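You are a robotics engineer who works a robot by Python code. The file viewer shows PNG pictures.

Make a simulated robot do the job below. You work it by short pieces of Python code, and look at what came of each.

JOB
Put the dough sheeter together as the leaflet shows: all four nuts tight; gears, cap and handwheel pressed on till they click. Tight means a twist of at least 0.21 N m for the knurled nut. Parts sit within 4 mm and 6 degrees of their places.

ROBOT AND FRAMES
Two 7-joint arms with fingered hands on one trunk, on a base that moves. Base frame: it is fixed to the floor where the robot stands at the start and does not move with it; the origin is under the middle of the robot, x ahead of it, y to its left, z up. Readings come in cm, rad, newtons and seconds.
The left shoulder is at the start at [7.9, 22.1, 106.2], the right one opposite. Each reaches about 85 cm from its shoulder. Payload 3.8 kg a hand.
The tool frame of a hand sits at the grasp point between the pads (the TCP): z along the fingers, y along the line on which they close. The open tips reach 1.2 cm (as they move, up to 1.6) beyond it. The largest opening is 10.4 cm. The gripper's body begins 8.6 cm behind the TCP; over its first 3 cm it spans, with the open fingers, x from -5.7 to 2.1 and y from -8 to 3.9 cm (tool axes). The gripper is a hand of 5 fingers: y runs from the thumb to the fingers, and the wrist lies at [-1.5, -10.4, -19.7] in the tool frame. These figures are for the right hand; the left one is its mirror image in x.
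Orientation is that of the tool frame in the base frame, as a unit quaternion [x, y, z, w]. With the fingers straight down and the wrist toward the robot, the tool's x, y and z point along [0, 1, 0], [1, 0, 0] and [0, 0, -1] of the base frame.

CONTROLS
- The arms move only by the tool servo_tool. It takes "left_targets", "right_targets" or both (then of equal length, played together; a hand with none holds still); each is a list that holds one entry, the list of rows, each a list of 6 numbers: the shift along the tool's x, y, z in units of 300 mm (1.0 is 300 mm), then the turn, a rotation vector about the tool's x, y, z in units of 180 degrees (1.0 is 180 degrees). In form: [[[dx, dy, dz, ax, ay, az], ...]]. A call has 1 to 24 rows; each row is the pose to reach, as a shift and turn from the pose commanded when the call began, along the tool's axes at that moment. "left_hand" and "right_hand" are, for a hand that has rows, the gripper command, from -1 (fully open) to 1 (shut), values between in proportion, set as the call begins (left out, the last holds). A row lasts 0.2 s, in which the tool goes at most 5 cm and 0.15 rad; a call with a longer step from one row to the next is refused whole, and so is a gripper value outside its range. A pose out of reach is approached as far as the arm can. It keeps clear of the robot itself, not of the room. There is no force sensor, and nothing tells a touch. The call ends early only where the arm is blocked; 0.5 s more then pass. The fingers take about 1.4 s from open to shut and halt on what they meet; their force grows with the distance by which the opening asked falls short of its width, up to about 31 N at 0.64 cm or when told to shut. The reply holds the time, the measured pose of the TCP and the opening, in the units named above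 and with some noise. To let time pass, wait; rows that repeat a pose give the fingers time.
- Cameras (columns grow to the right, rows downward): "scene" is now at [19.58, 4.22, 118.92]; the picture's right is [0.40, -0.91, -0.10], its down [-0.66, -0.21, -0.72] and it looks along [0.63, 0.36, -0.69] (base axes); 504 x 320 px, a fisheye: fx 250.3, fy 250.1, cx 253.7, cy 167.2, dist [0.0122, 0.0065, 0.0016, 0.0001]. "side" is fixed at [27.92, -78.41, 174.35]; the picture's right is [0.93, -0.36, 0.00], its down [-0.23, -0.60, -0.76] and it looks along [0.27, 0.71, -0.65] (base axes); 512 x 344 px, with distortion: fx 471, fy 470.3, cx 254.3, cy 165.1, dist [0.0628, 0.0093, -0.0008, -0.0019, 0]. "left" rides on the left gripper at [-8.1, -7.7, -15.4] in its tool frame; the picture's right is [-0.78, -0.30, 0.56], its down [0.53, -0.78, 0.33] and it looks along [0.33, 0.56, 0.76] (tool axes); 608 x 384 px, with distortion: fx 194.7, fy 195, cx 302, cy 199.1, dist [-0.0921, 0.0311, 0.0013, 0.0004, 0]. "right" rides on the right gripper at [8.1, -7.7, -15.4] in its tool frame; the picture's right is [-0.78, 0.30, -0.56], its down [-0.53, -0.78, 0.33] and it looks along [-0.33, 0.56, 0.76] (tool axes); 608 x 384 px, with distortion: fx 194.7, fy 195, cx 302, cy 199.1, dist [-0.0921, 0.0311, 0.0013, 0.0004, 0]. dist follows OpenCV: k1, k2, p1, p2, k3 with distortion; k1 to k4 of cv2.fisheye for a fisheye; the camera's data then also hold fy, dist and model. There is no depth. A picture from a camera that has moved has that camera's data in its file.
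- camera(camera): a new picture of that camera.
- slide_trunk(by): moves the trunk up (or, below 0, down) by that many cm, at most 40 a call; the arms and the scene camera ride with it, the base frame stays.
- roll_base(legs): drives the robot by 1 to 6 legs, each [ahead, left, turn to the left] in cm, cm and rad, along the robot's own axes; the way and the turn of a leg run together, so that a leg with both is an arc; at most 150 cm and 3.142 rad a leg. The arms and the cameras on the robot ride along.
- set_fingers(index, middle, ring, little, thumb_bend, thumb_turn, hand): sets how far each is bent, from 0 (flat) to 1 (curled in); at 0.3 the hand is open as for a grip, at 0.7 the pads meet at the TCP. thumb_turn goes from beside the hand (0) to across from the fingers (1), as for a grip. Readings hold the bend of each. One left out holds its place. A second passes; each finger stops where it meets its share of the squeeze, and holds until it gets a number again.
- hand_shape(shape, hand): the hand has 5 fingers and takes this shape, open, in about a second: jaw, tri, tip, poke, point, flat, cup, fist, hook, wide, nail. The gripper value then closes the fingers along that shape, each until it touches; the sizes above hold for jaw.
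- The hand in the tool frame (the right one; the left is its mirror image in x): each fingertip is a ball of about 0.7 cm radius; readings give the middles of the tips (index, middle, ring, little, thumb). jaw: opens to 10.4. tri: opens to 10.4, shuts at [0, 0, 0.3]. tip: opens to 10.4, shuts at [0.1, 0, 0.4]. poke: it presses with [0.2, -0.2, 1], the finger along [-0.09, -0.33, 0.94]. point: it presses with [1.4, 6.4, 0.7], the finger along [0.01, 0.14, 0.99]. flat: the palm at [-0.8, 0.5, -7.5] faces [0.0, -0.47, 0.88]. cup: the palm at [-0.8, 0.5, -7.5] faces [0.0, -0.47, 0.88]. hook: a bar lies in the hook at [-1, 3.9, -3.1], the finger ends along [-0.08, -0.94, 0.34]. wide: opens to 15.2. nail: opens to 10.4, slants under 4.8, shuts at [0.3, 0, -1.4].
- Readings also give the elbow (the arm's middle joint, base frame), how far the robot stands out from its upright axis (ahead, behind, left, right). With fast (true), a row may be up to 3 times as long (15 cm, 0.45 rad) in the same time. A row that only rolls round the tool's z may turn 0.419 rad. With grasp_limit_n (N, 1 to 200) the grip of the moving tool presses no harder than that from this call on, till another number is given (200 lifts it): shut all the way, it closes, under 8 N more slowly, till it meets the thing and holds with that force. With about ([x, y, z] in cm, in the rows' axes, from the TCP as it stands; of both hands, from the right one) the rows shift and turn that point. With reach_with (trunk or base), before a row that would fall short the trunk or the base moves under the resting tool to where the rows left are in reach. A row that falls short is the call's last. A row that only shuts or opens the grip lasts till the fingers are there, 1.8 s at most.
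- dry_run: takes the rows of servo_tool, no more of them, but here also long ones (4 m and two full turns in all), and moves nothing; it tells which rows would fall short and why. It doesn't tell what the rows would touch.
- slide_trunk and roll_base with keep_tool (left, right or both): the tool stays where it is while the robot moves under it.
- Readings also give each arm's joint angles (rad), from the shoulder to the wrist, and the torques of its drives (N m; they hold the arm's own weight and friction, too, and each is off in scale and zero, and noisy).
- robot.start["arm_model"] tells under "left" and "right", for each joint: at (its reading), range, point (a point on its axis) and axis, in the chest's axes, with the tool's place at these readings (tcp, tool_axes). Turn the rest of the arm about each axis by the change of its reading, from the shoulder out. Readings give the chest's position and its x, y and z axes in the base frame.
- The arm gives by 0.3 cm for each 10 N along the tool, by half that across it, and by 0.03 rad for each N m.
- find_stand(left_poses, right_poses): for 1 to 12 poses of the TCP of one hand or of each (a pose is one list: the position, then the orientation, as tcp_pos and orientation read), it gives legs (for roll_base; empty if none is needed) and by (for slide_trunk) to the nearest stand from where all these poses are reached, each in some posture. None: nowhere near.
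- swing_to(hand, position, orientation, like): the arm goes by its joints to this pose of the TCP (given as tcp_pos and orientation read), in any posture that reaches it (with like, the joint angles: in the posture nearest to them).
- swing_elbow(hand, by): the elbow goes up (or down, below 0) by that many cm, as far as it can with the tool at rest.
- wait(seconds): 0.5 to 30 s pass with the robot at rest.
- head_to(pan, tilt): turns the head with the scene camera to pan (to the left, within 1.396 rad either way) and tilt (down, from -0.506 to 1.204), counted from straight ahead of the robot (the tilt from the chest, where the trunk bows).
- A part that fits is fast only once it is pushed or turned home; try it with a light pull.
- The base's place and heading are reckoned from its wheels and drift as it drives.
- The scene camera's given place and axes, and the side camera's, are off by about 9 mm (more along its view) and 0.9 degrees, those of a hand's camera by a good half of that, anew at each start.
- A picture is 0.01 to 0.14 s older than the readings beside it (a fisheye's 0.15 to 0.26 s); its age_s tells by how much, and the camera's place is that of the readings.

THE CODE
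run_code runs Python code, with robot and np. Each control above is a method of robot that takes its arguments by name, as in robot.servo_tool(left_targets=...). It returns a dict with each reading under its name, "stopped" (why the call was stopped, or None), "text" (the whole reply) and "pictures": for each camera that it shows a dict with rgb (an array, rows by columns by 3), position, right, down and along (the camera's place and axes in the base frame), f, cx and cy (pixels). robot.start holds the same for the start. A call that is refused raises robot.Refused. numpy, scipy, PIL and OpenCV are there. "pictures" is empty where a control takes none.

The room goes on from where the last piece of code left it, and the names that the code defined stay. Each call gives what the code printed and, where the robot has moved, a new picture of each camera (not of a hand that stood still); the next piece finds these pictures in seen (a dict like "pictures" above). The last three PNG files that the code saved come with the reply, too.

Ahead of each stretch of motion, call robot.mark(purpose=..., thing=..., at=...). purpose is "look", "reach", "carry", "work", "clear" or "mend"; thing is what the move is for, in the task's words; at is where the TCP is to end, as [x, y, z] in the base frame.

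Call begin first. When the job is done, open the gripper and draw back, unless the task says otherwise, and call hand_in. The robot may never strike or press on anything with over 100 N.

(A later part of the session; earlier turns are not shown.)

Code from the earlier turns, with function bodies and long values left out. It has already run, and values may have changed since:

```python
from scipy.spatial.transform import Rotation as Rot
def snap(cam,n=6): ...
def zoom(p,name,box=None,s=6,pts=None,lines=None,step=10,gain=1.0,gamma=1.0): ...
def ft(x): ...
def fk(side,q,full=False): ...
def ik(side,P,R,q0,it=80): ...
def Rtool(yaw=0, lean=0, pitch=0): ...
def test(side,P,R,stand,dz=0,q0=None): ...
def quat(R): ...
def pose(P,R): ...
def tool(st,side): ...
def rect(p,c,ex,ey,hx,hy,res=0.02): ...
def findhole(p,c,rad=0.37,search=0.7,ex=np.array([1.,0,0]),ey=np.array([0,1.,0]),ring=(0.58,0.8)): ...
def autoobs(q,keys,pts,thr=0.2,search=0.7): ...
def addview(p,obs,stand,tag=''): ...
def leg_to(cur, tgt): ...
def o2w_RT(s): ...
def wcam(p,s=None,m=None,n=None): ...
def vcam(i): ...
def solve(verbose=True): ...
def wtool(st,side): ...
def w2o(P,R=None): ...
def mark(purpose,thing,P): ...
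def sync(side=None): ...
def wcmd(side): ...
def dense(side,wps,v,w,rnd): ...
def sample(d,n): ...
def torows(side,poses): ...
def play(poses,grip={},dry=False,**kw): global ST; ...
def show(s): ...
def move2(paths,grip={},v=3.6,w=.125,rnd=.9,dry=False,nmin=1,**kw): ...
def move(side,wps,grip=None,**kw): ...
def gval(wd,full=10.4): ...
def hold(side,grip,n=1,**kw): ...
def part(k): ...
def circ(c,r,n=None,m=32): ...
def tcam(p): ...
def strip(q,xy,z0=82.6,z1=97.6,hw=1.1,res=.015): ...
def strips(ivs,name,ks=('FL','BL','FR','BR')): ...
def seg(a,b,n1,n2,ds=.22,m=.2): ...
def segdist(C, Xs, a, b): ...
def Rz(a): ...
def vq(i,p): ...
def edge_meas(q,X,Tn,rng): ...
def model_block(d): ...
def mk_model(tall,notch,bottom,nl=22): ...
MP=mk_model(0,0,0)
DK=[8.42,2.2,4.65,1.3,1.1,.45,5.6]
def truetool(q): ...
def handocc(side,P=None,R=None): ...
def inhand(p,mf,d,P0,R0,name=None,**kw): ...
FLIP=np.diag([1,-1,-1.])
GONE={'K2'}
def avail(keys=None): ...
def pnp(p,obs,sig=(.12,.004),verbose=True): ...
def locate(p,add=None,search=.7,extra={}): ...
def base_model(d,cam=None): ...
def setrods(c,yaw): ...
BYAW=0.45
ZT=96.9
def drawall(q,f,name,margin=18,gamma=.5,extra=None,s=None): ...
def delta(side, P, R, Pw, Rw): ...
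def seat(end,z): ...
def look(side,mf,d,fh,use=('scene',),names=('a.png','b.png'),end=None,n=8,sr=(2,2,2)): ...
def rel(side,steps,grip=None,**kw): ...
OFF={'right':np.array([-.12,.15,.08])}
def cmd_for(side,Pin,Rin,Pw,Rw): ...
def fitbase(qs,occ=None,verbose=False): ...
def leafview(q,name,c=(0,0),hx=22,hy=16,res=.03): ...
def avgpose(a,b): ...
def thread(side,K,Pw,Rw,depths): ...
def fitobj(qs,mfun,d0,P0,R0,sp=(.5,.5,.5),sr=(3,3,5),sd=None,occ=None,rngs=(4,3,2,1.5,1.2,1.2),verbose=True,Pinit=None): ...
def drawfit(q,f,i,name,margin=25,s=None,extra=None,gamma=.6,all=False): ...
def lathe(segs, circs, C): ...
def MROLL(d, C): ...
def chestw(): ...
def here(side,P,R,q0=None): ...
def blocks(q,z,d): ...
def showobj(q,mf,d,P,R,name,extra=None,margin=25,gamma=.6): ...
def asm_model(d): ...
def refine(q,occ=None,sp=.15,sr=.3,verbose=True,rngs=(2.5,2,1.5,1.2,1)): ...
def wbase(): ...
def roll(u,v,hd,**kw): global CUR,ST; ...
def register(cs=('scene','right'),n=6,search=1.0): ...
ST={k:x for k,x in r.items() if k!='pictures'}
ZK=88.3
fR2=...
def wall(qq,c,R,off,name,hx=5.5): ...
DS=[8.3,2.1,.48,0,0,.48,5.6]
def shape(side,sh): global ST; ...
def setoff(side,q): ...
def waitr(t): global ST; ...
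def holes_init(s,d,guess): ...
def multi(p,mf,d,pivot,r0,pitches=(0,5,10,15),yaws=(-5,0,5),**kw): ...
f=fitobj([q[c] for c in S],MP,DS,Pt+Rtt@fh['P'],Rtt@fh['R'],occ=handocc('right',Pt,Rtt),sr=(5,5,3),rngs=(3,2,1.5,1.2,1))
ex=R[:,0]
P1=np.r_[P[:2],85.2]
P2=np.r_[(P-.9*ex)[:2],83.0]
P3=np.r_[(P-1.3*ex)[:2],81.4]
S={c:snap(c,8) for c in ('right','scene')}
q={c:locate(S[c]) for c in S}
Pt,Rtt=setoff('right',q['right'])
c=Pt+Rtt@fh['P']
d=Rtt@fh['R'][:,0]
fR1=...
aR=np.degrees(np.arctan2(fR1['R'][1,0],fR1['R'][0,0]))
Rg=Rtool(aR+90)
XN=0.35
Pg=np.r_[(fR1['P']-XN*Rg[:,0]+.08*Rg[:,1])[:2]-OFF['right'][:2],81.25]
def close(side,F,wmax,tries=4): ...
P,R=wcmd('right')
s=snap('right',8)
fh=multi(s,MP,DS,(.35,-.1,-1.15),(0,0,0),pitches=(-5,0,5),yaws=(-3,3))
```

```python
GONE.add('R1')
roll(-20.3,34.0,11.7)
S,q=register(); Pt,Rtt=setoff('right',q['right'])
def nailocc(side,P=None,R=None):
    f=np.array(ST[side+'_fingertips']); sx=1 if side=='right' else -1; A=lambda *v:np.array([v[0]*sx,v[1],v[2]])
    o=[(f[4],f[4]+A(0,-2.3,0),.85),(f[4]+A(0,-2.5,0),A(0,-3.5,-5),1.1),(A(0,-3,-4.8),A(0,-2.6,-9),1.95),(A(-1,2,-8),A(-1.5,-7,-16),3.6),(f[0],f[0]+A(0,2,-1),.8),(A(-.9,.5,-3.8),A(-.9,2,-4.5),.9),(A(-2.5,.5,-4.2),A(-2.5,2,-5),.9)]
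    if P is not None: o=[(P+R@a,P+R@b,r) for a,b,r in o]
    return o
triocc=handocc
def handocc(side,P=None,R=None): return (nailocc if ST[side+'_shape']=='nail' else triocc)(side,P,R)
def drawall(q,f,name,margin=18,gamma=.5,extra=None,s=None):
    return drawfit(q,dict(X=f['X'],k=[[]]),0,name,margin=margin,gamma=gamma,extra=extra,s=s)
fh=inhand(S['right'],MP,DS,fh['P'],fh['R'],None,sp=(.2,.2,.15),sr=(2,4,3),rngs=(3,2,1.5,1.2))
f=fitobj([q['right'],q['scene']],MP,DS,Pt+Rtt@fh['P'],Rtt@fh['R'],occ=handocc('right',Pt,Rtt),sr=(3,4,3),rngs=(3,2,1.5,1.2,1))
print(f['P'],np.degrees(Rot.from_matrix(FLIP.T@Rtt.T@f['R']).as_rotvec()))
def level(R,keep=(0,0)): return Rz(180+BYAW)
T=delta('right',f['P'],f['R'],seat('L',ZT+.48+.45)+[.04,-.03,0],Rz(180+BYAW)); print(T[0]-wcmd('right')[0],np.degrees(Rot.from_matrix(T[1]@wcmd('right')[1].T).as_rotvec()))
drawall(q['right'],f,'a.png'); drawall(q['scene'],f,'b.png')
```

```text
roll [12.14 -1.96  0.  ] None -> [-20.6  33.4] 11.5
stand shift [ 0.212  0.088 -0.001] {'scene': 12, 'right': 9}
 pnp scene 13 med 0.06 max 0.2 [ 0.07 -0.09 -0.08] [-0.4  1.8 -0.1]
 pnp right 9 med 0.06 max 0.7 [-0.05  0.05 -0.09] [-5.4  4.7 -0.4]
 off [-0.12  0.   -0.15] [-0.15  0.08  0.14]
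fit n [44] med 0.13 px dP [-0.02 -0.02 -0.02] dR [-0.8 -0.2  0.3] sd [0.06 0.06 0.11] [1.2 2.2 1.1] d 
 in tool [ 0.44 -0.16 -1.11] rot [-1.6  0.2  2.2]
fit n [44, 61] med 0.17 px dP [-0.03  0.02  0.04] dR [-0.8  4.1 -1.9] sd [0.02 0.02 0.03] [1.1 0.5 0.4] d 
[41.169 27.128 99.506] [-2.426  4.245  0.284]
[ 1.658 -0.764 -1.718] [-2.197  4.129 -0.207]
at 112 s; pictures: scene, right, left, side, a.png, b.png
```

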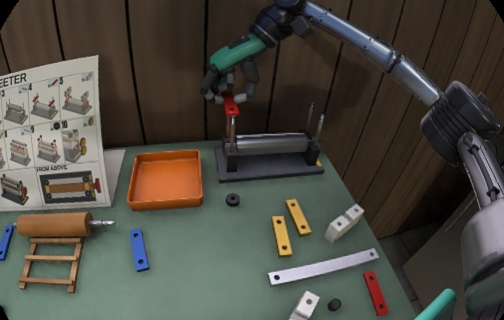

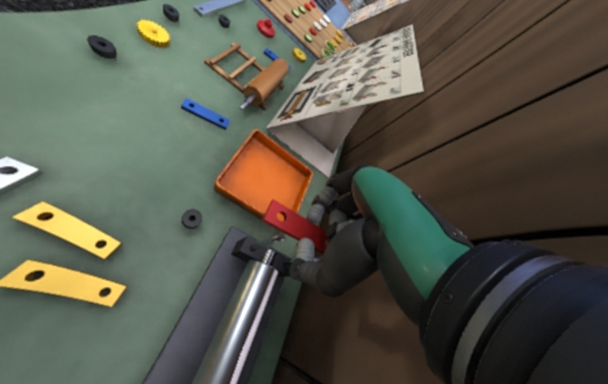

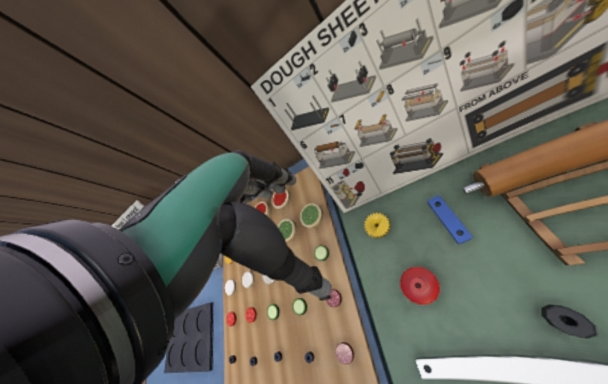

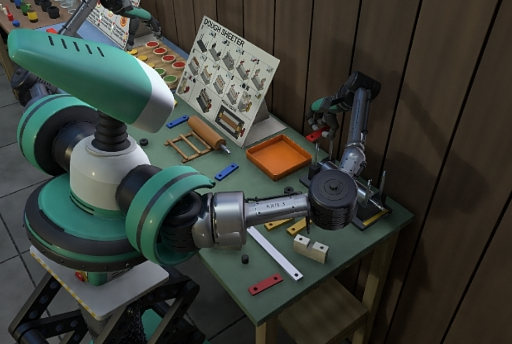

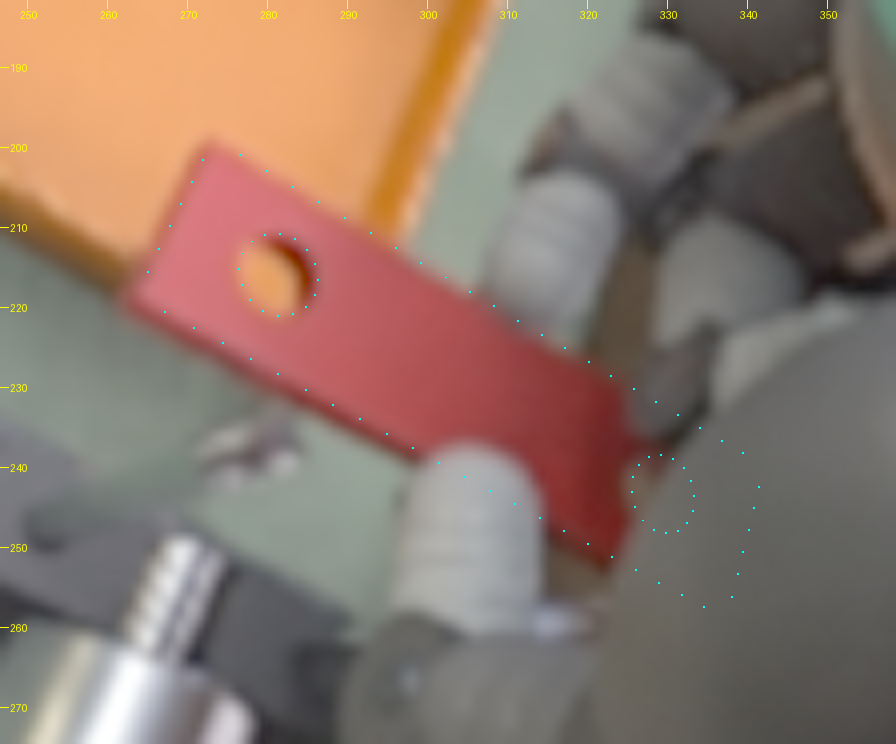

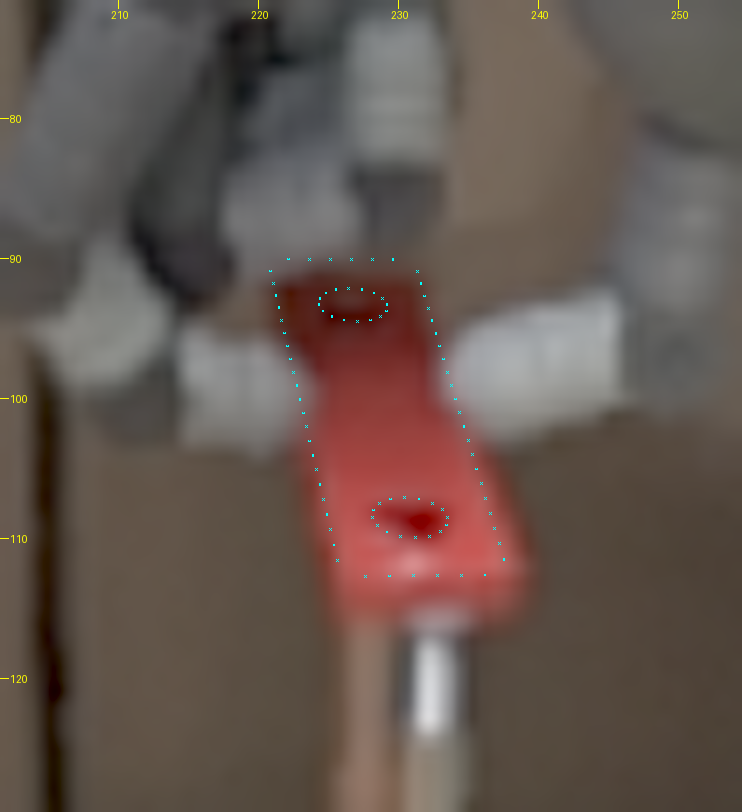

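```python
Pm=(f['P']+Pt+Rtt@fh['P'])/2; Rm=Rtt@FLIP@Rot.from_rotvec(np.radians([-1.5,1.5,1.5])).as_matrix()
T=delta('right',Pm,Rm,seat('L',ZT+.48+.45)+[.04,-.03,0],Rz(180+BYAW))
move('right',[T],v=.8,w=.03,nmin=5)
K=look('right',MP,DS,fh,use=('scene','side'),names=('a.png','b.png','c.png'),sr=(2,3,3))
```

```text
right t 113.1 P [43.65 26.42 96.76] err [ 0.23 -0.11 -0.07] [-0.   0.3 -0.1] w 1.63 q [ 1.87  0.79 -1.41  1.22  2.05 -1.42 -0.9 ]
 pnp right 6 med 0.11 max 0.2 [-0.2   0.14 -0.01] [-1.1 -0.  -0.2]
 pnp scene 12 med 0.04 max 0.1 [-0.15 -0.07  0.04] [-1.3  1.1 -0.9]
 pnp side 13 med 0.11 max 0.6 [ 0. -0. -0.] [-0.  0. -0.]
 true-cmd [-0.18  0.1  -0.09] [0.04 0.25 0.16]
fit n [45] med 0.11 px dP [0.13 0.14 0.21] dR [-0.4  0.1 -1.5] sd [0.08 0.1  0.2 ] [1.6 2.2 1.2] d 
 in tool [ 0.56 -0.31 -1.32] rot [-2.   0.3  0.7]
fit n [43, 61, 45] med 0.19 px dP [-0.14 -0.1  -0.22] dR [-1.8  4.3 -1.8] sd [0.02 0.02 0.03] [1.  0.5 0.4] d 
  hand bottom holes off [[-0.16, -0.11], [-0.16, -0.02]] z [97.53 97.67] tilt [ 1.4 -0.7]
  joint bottom holes off [[0.01, -0.08], [0.02, 0.19]] z [97.52 97.24] tilt [-2.9 -2.4]
at 113 s; pictures: scene, right, side, a.png, b.png, c.png
```

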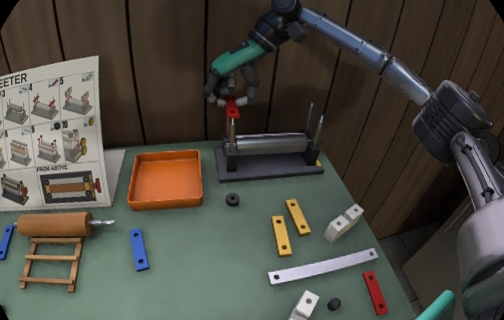

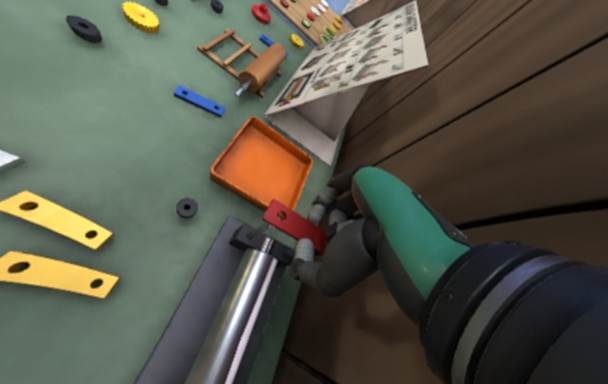

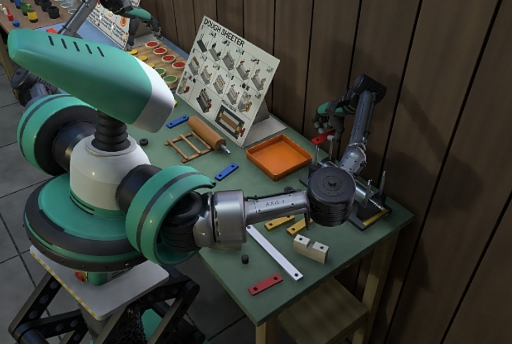

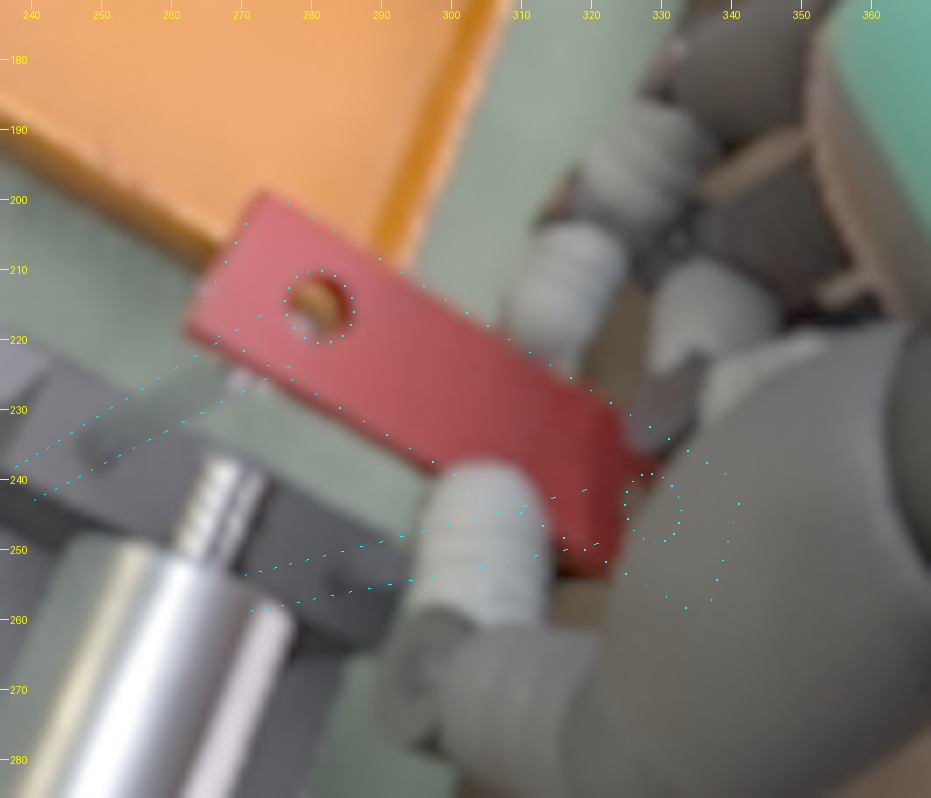

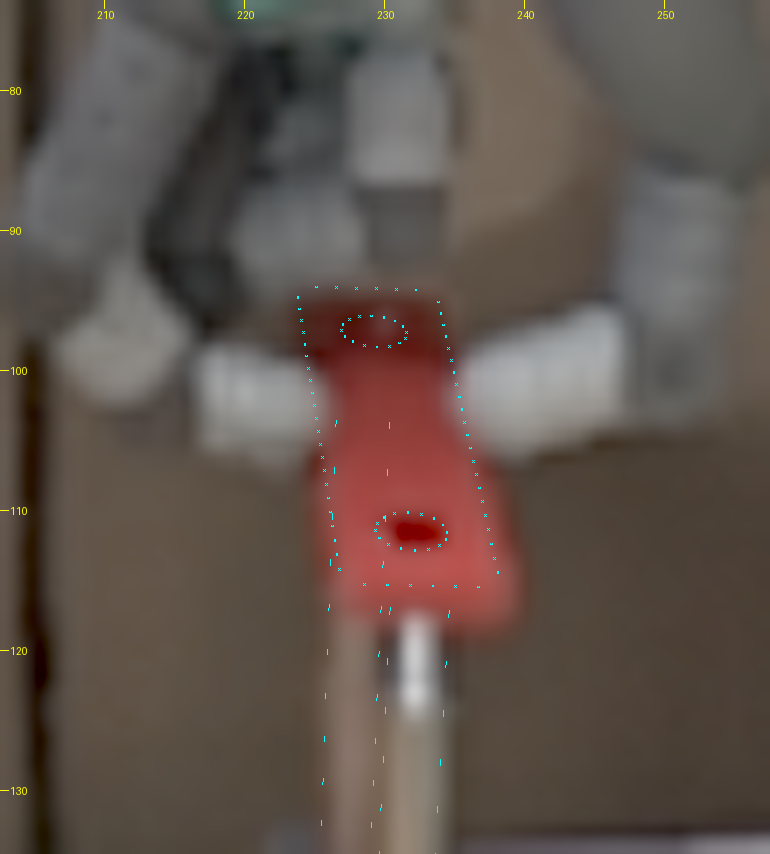

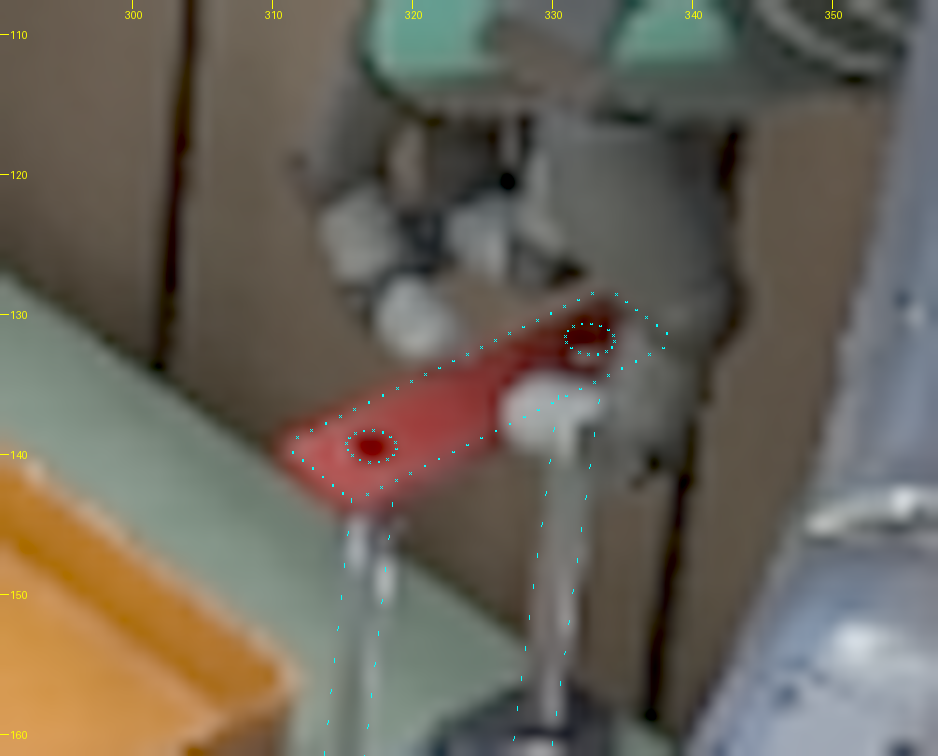

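```python
def thread2(side,P,R,Pw,depths,yawfix=0,leveling=0.0):
    yaw=np.degrees(np.arctan2(-R[1,0],-R[0,0])); Rw=Rz(BYAW-yaw+yawfix)@R
    if leveling: Rw=Rot.from_rotvec(leveling*np.cross(Rw[:,2],[0,0,1])).as_matrix()@Rw
    Pw=np.array(Pw,float); Pw[2]=P[2]; T=delta(side,P,R,Pw,Rw)
    print(' corr',(T[0]-wcmd(side)[0]).round(2),np.degrees(Rot.from_matrix(T[1]@wcmd(side)[1].T).as_rotvec()).round(1))
    return play({side:[(T[0]+[0,0,-d],T[1]) for d in depths]})
f=K['f']; Pb=f['P']+f['R']@[0,0,-.48]
thread2('right',Pb,f['R'],seat('L',0)+[.05,-.02,0],[0,.05,.25,.5,.75,1.0,1.3],yawfix=-.4)
fh=dict(P=K['Rt'].T@(f['P']-K['Pt']),R=K['Rt'].T@f['R'])
K=look('right',MP,DS,fh,use=('scene','side'),names=('a.png','b.png','c.png'),sr=(3,5,3))
```

```text
corr [ 0.04 -0.05  0.  ] [-0.   0.   2.4]
right t 114.8 P [43.66 26.47 95.45] err [ 0.2  -0.01 -0.08] [0.1 0.2 0.1] w 1.67 q [ 1.85  0.78 -1.4   1.2   2.05 -1.43 -0.95]
 pnp right 6 med 0.09 max 0.3 [-0.26 -0.06 -0.04] [-4.7  2.7  1.2]
 pnp scene 13 med 0.05 max 0.2 [-0.14 -0.13  0.04] [-0.1  1.  -0.9]
 pnp side 13 med 0.11 max 0.4 [ 0. -0. -0.] [-0. -0. -0.]
 true-cmd [-0.17  0.05 -0.06] [-0.    0.26  0.31]
fit n [44] med 0.14 px dP [ 0.07 -0.05 -0.1 ] dR [-1.5 -1.   1.7] sd [0.06 0.09 0.21] [2.1 2.7 1.2] d 
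 in tool [ 0.49 -0.14 -1.01] rot [-5.3  3.5  0.5]
fit n [41, 62, 42] med 0.20 px dP [-0.02  0.01  0.01] dR [-0.8  2.7 -1. ] sd [0.02 0.02 0.03] [1.2 0.5 0.4] d 
  hand bottom holes off [[-0.02, 0.07], [-0.01, -0.07]] z [96.11 95.93] tilt [-1.8 -4. ]
  joint bottom holes off [[0.02, 0.01], [0.03, -0.01]] z [96.25 95.81] tilt [-4.4 -4.8]
at 115 s; pictures: scene, right, side, a.png, b.png, c.png
```

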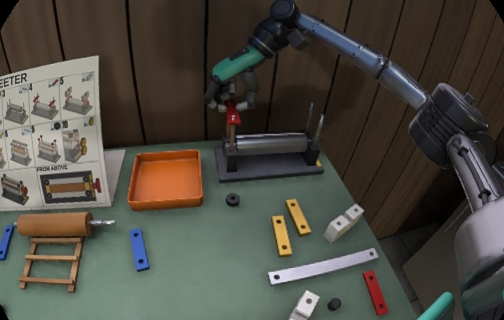

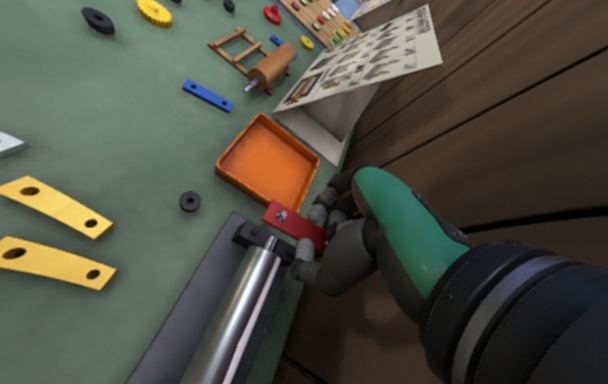

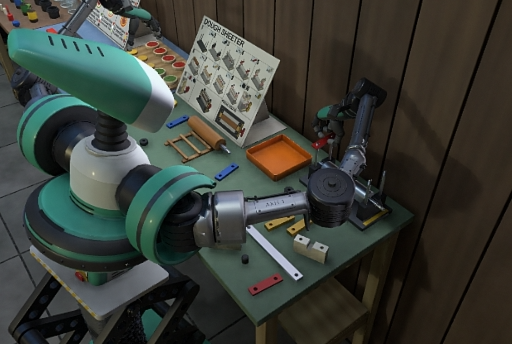

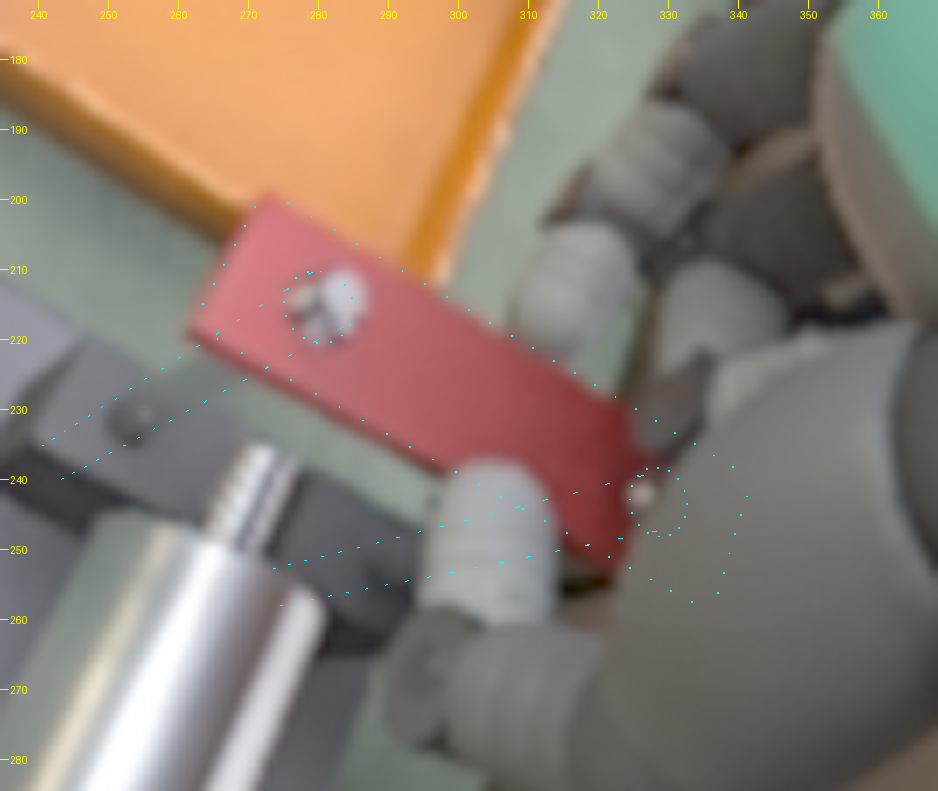

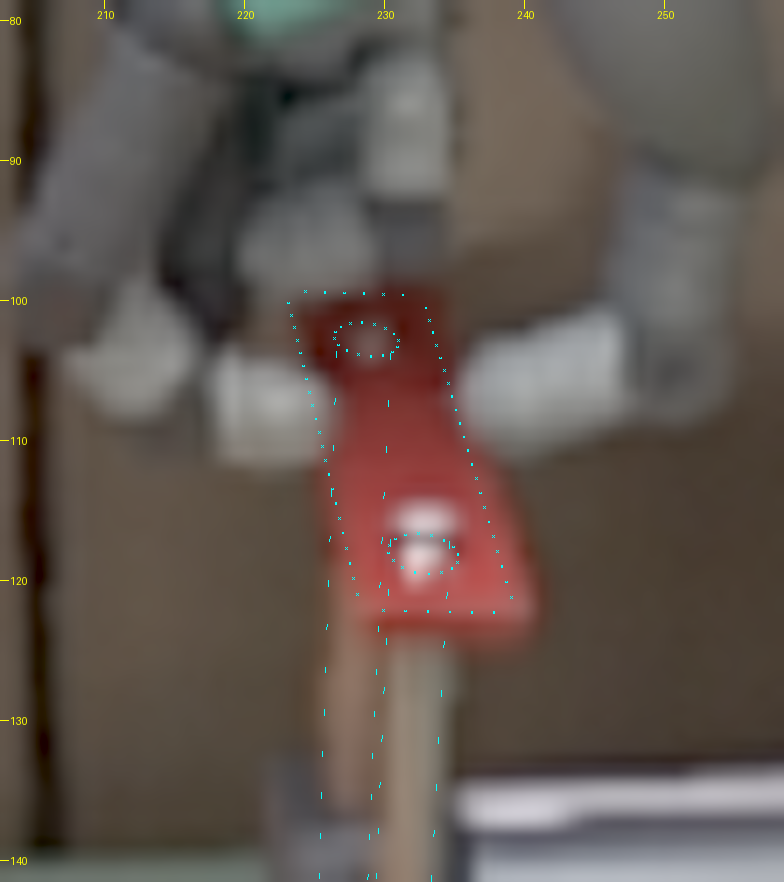

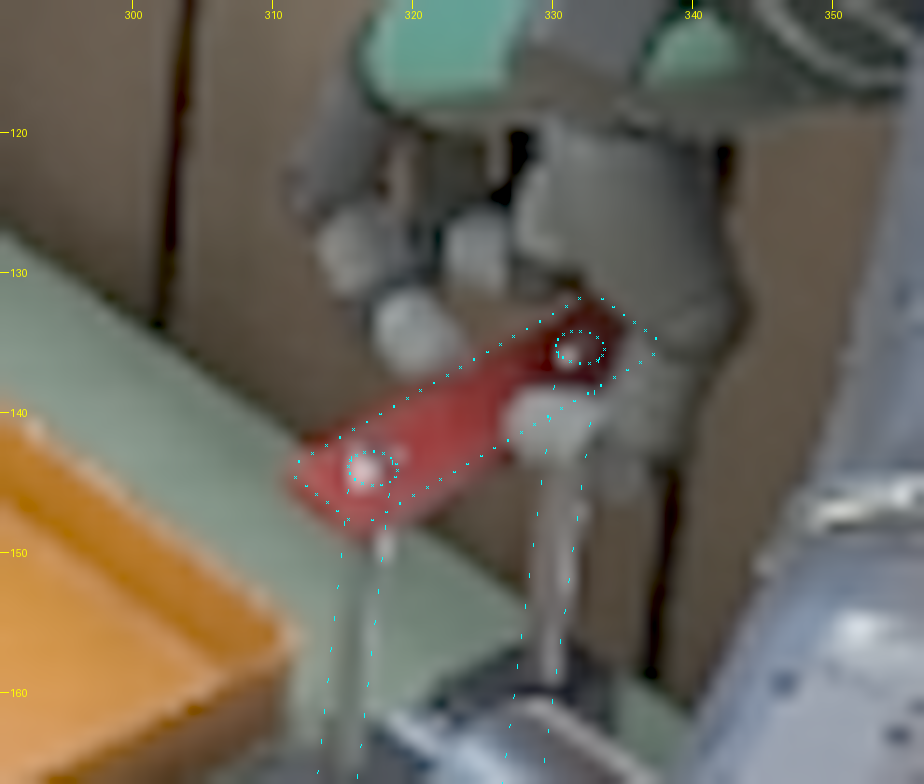

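```python
rel('right',[(0,0,-.4),(0,0,-.9),(0,0,-1.3),(0,0,-1.45)])
P,R=wcmd('right'); mark('clear','red shim',P+[0,0,5])
hold('right',gval(3.3))
c2=fR2['P']; a2=np.degrees(np.arctan2(fR2['R'][1,0],fR2['R'][0,0])); print(c2,a2)
mark('reach','second red shim',c2)
move('right',[(P+[0,0,4.5],R),((32,18,99),R),((20,8,96),Rtool(a2+90))])
S={c:snap(c,8) for c in ('scene','side')}; q={c:locate(S[c]) for c in S}
zoom(S['scene'],'a.png',(205,100,335,190),9,gamma=.55); zoom(S['side'],'b.png',(295,130,405,230),10,gamma=.55)
```

```text
right t 115.9 P [43.54 26.6  93.96] err [ 0.08  0.12 -0.12] [0.1 0.2 0.1] w 1.67 q [ 1.82  0.78 -1.4   1.21  2.05 -1.4  -0.96]
right t 117.3 P [43.55 26.58 93.99] err [ 0.09  0.11 -0.09] [0.1 0.2 0.1] w 3.17 q [ 1.82  0.78 -1.4   1.21  2.05 -1.4  -0.96]
[ 6.919  6.581 82.554] -5.698275292586291
right t 120.6 P [20.16  8.16 95.7 ] err [ 0.16  0.16 -0.3 ] [ 0.1 -0.1  0. ] w 3.17 q [ 1.89  1.89 -1.39  2.18  2.23 -1.42 -0.94]
 pnp scene 13 med 0.06 max 0.2 [-0.11 -0.11  0.04] [-0.2  1.4 -0.1]
 pnp side 14 med 0.08 max 0.2 [0. 0. 0.] [ 0. -0. -0.]
at 121 s; pictures: scene, right, side, a.png, b.png
```

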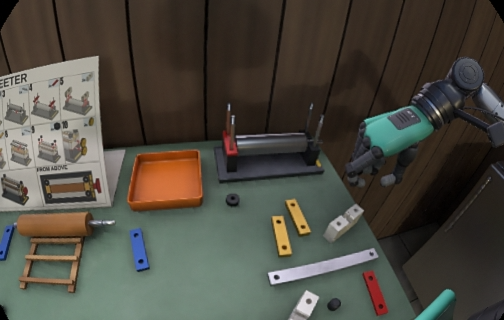

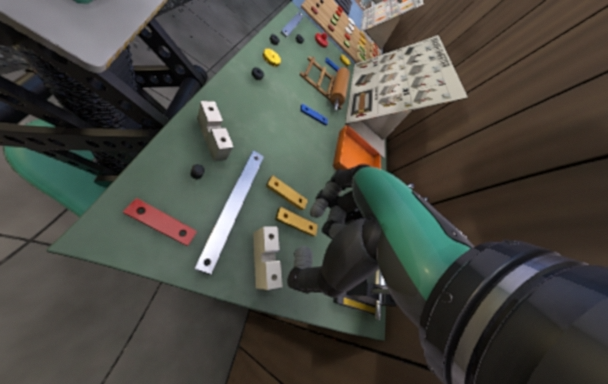

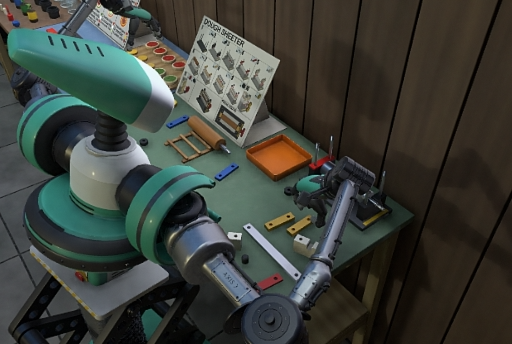

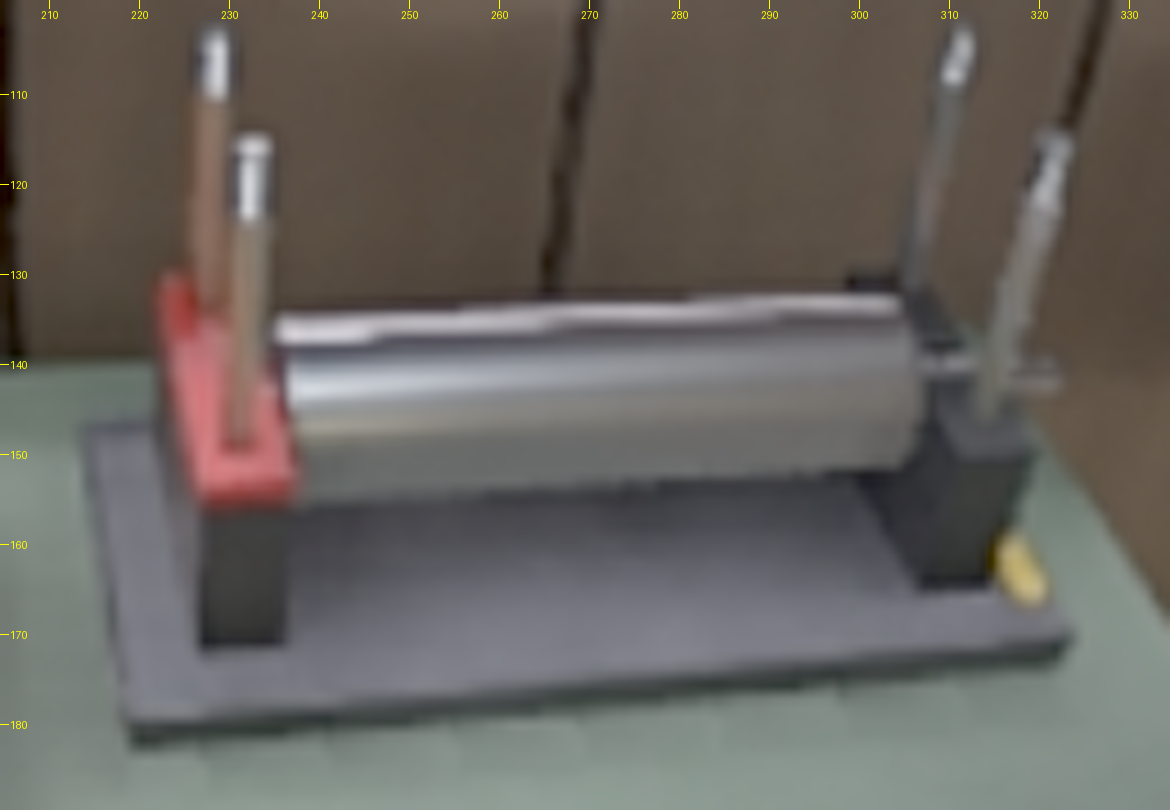

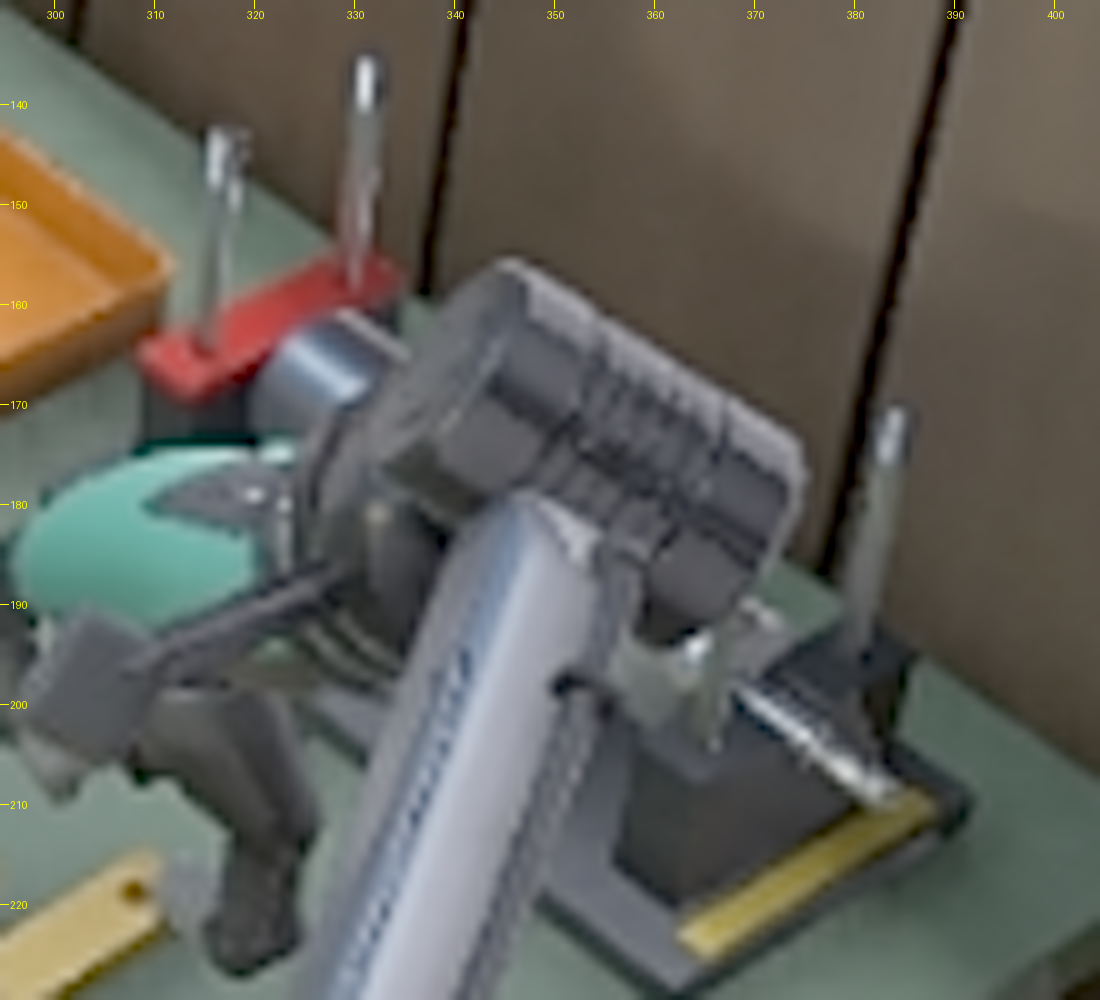

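```python
STATIC=[('base',),('blk','L',ZK,DK),('blk','R',ZK,DK)]
b=wbase(); roll(b[0]-9.5,b[1]-.3,np.degrees(b[2]))
S,q=register(); Pt,Rtt=setoff('right',q['right'])
Rg=Rtool(a2+90); Pg=np.r_[(c2-XN*Rg[:,0]+.1*Rg[:,1])[:2]-OFF['right'][:2],81.28]
move('right',[(Pg+[0,0,5],Rg),(Pg+[0,0,1.2],Rg,.6),(Pg,Rg,.2)],v=3); print(ST['right_joint torques'],ST['right_fingertips'])
s=snap('right',8); fh=inhand(s,MP,DS,(XN,-.1,-1.15),FLIP,'a.png',sp=(.3,.3,.1),sr=(1,1,3))
```

```text
roll [-9.37  1.58  0.  ] None -> [-29.8  33.4] 11.4
stand shift [-0.301 -0.14  -0.   ] {'scene': 18, 'right': 6}
 pnp scene 18 med 0.06 max 0.2 [-0.05 -0.05  0.09] [ 0.2 -1.1 -0.2]
 pnp right 5 med 0.06 max 0.2 [ 0.03  0.05 -0.06] [-2.  -1.5 -1.8]
 off [0.02 0.13 0.  ] [-0.04 -0.15 -0.12]
right t 124.8 P [ 7.2   6.52 81.27] err [-0.05 -0.   -0.01] [ 0.1 -0.1  0. ] w 3.25 q [ 1.71  2.02 -1.72  2.27  2.07 -1.08 -1.23]
[3.04, 1.68, 7.39, 0.17, 0.53, 0.12, -0.06] [[0.17, 2.28, -1.28], [-0.88, -0.41, -4.72], [-2.5, -0.7, -5.62], [-3.63, -0.79, -6.1], [0.18, -2.38, -1.47]]
fit n [48] med 0.10 px dP [-0.05  0.01  0.07] dR [-1.1 -0.3  0.2] sd [0.03 0.05 0.08] [0.8 0.9 0.6] d 
 in tool [ 0.3  -0.11 -1.22] rot [-1.1 -0.3  0.2]
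at 125 s; pictures: scene, right, left, side, a.png
```

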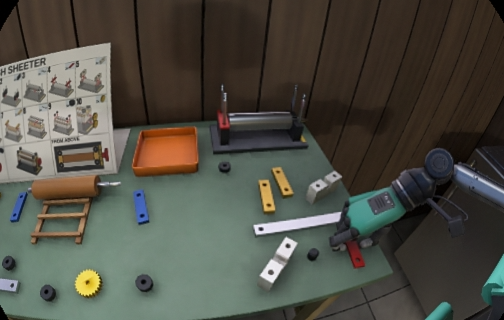

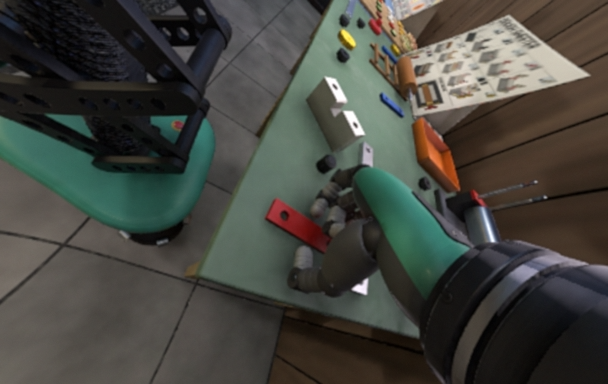

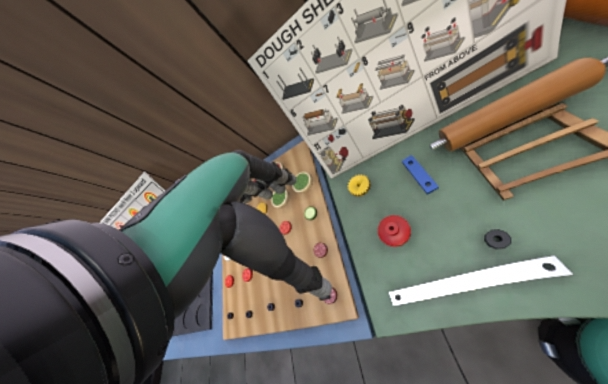

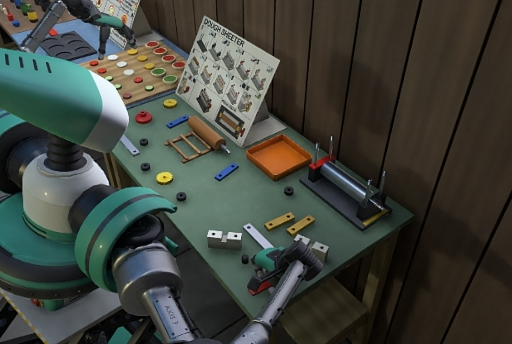

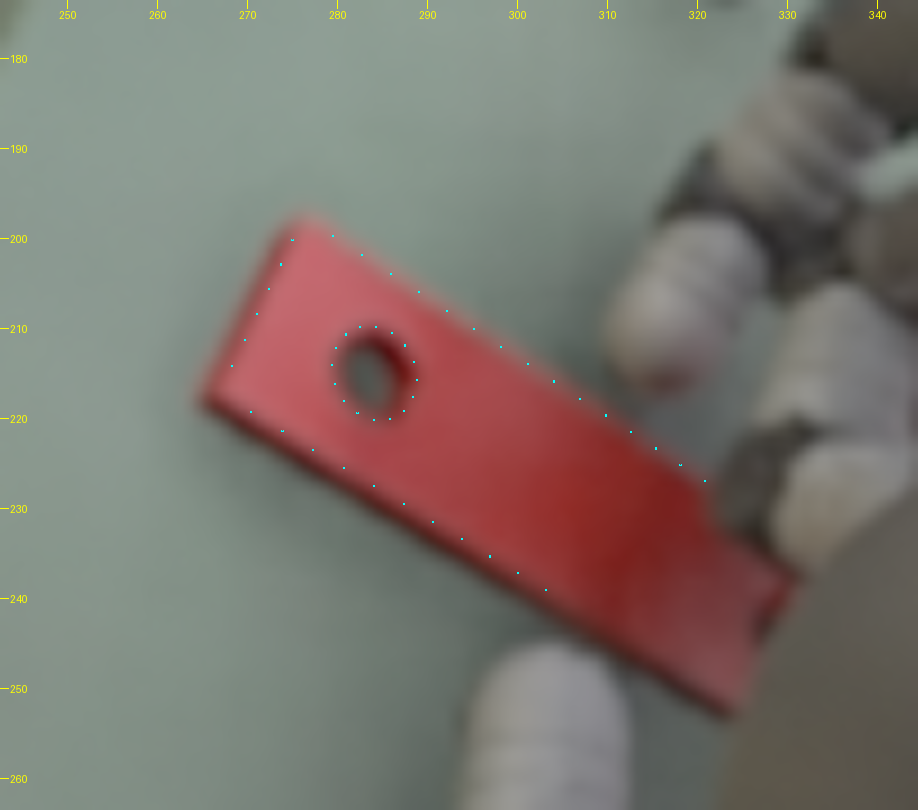

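```python
close('right',5,2.0)
mark('carry','second red shim',seat('R',95))
P,R=wcmd('right')
move('right',[(P+[0,0,2.4],R,.35),(P+[4,0,10],R),((30,7.5,98.3),Rtool(90.5))],v=3)
print(ST['right_fingertips'],ST['right_gripper_width'])
if ST['right_gripper_width']>1.3:
    GONE.add('R2'); roll(-20.3,33.6,11.7)
    S,q=register(); Pt,Rtt=setoff('right',q['right'])
    fh=multi(S['right'],MP,DS,(.33,-.15,-1.15),(0,0,0),pitches=(-3,0,3),yaws=(-2,2))
    f=fitobj([q['right'],q['scene']],MP,DS,Pt+Rtt@fh['P'],Rtt@fh['R'],occ=handocc('right',Pt,Rtt),sr=(3,4,3),rngs=(3,2,1.5,1.2,1))
    print(f['P'],np.degrees(Rot.from_matrix(FLIP.T@Rtt.T@f['R']).as_rotvec())); drawall(q['right'],f,'a.png'); drawall(q['scene'],f,'b.png')
```

```text
right t 125.5 P [ 7.18  6.52 81.25] err [-0.07  0.01 -0.03] [ 0.1 -0.1  0. ] w 2.32 q [ 1.71  2.02 -1.72  2.27  2.07 -1.08 -1.23]
  w 1.94
[[0.29, 1.52, -1.4], [-0.85, -0.4, -5.0], [-2.52, -0.68, -5.8], [-3.57, -0.81, -6.4], [0.3, -1.81, -1.46]]
right t 129.4 P [29.76  7.48 98.35] err [-0.24 -0.02  0.05] [ 0.1 -0.  -0.2] w 1.71 q [ 1.86  1.19 -1.35  1.29  2.13 -1.62 -1.18]
[[0.29, 1.52, -1.4], [-0.81, -0.31, -5.67], [-2.43, -0.47, -6.41], [-3.59, -0.53, -6.91], [0.28, -1.74, -1.55]] 1.71
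roll [ 9.66 -1.69  0.01] None -> [-19.7  33.5] 11.7
stand shift [0.046 0.075 0.001] {'scene': 12, 'right': 13}
 pnp scene 13 med 0.06 max 0.2 [-0.04 -0.07  0.06] [-0.3 -1.4 -0.8]
 pnp right 13 med 0.09 max 0.4 [0.02 0.02 0.21] [-3.2 -2.5  0.3]
 off [-0.01 -0.04  0.16] [ 0.04 -0.13  0.16]
 best 43 in tool [ 0.33 -0.16 -1.16] rot [-2.3  2.1  1.2]
fit n [45, 60] med 0.19 px dP [-0.06 -0.06 -0.1 ] dR [-0.5  2.4 -0.9] sd [0.01 0.02 0.02] [1.1 0.5 0.4] d 
[39.748  7.998 99.479] [-2.823  4.528  0.316]
at 131 s; pictures: scene, right, left, side, a.png, b.png
```

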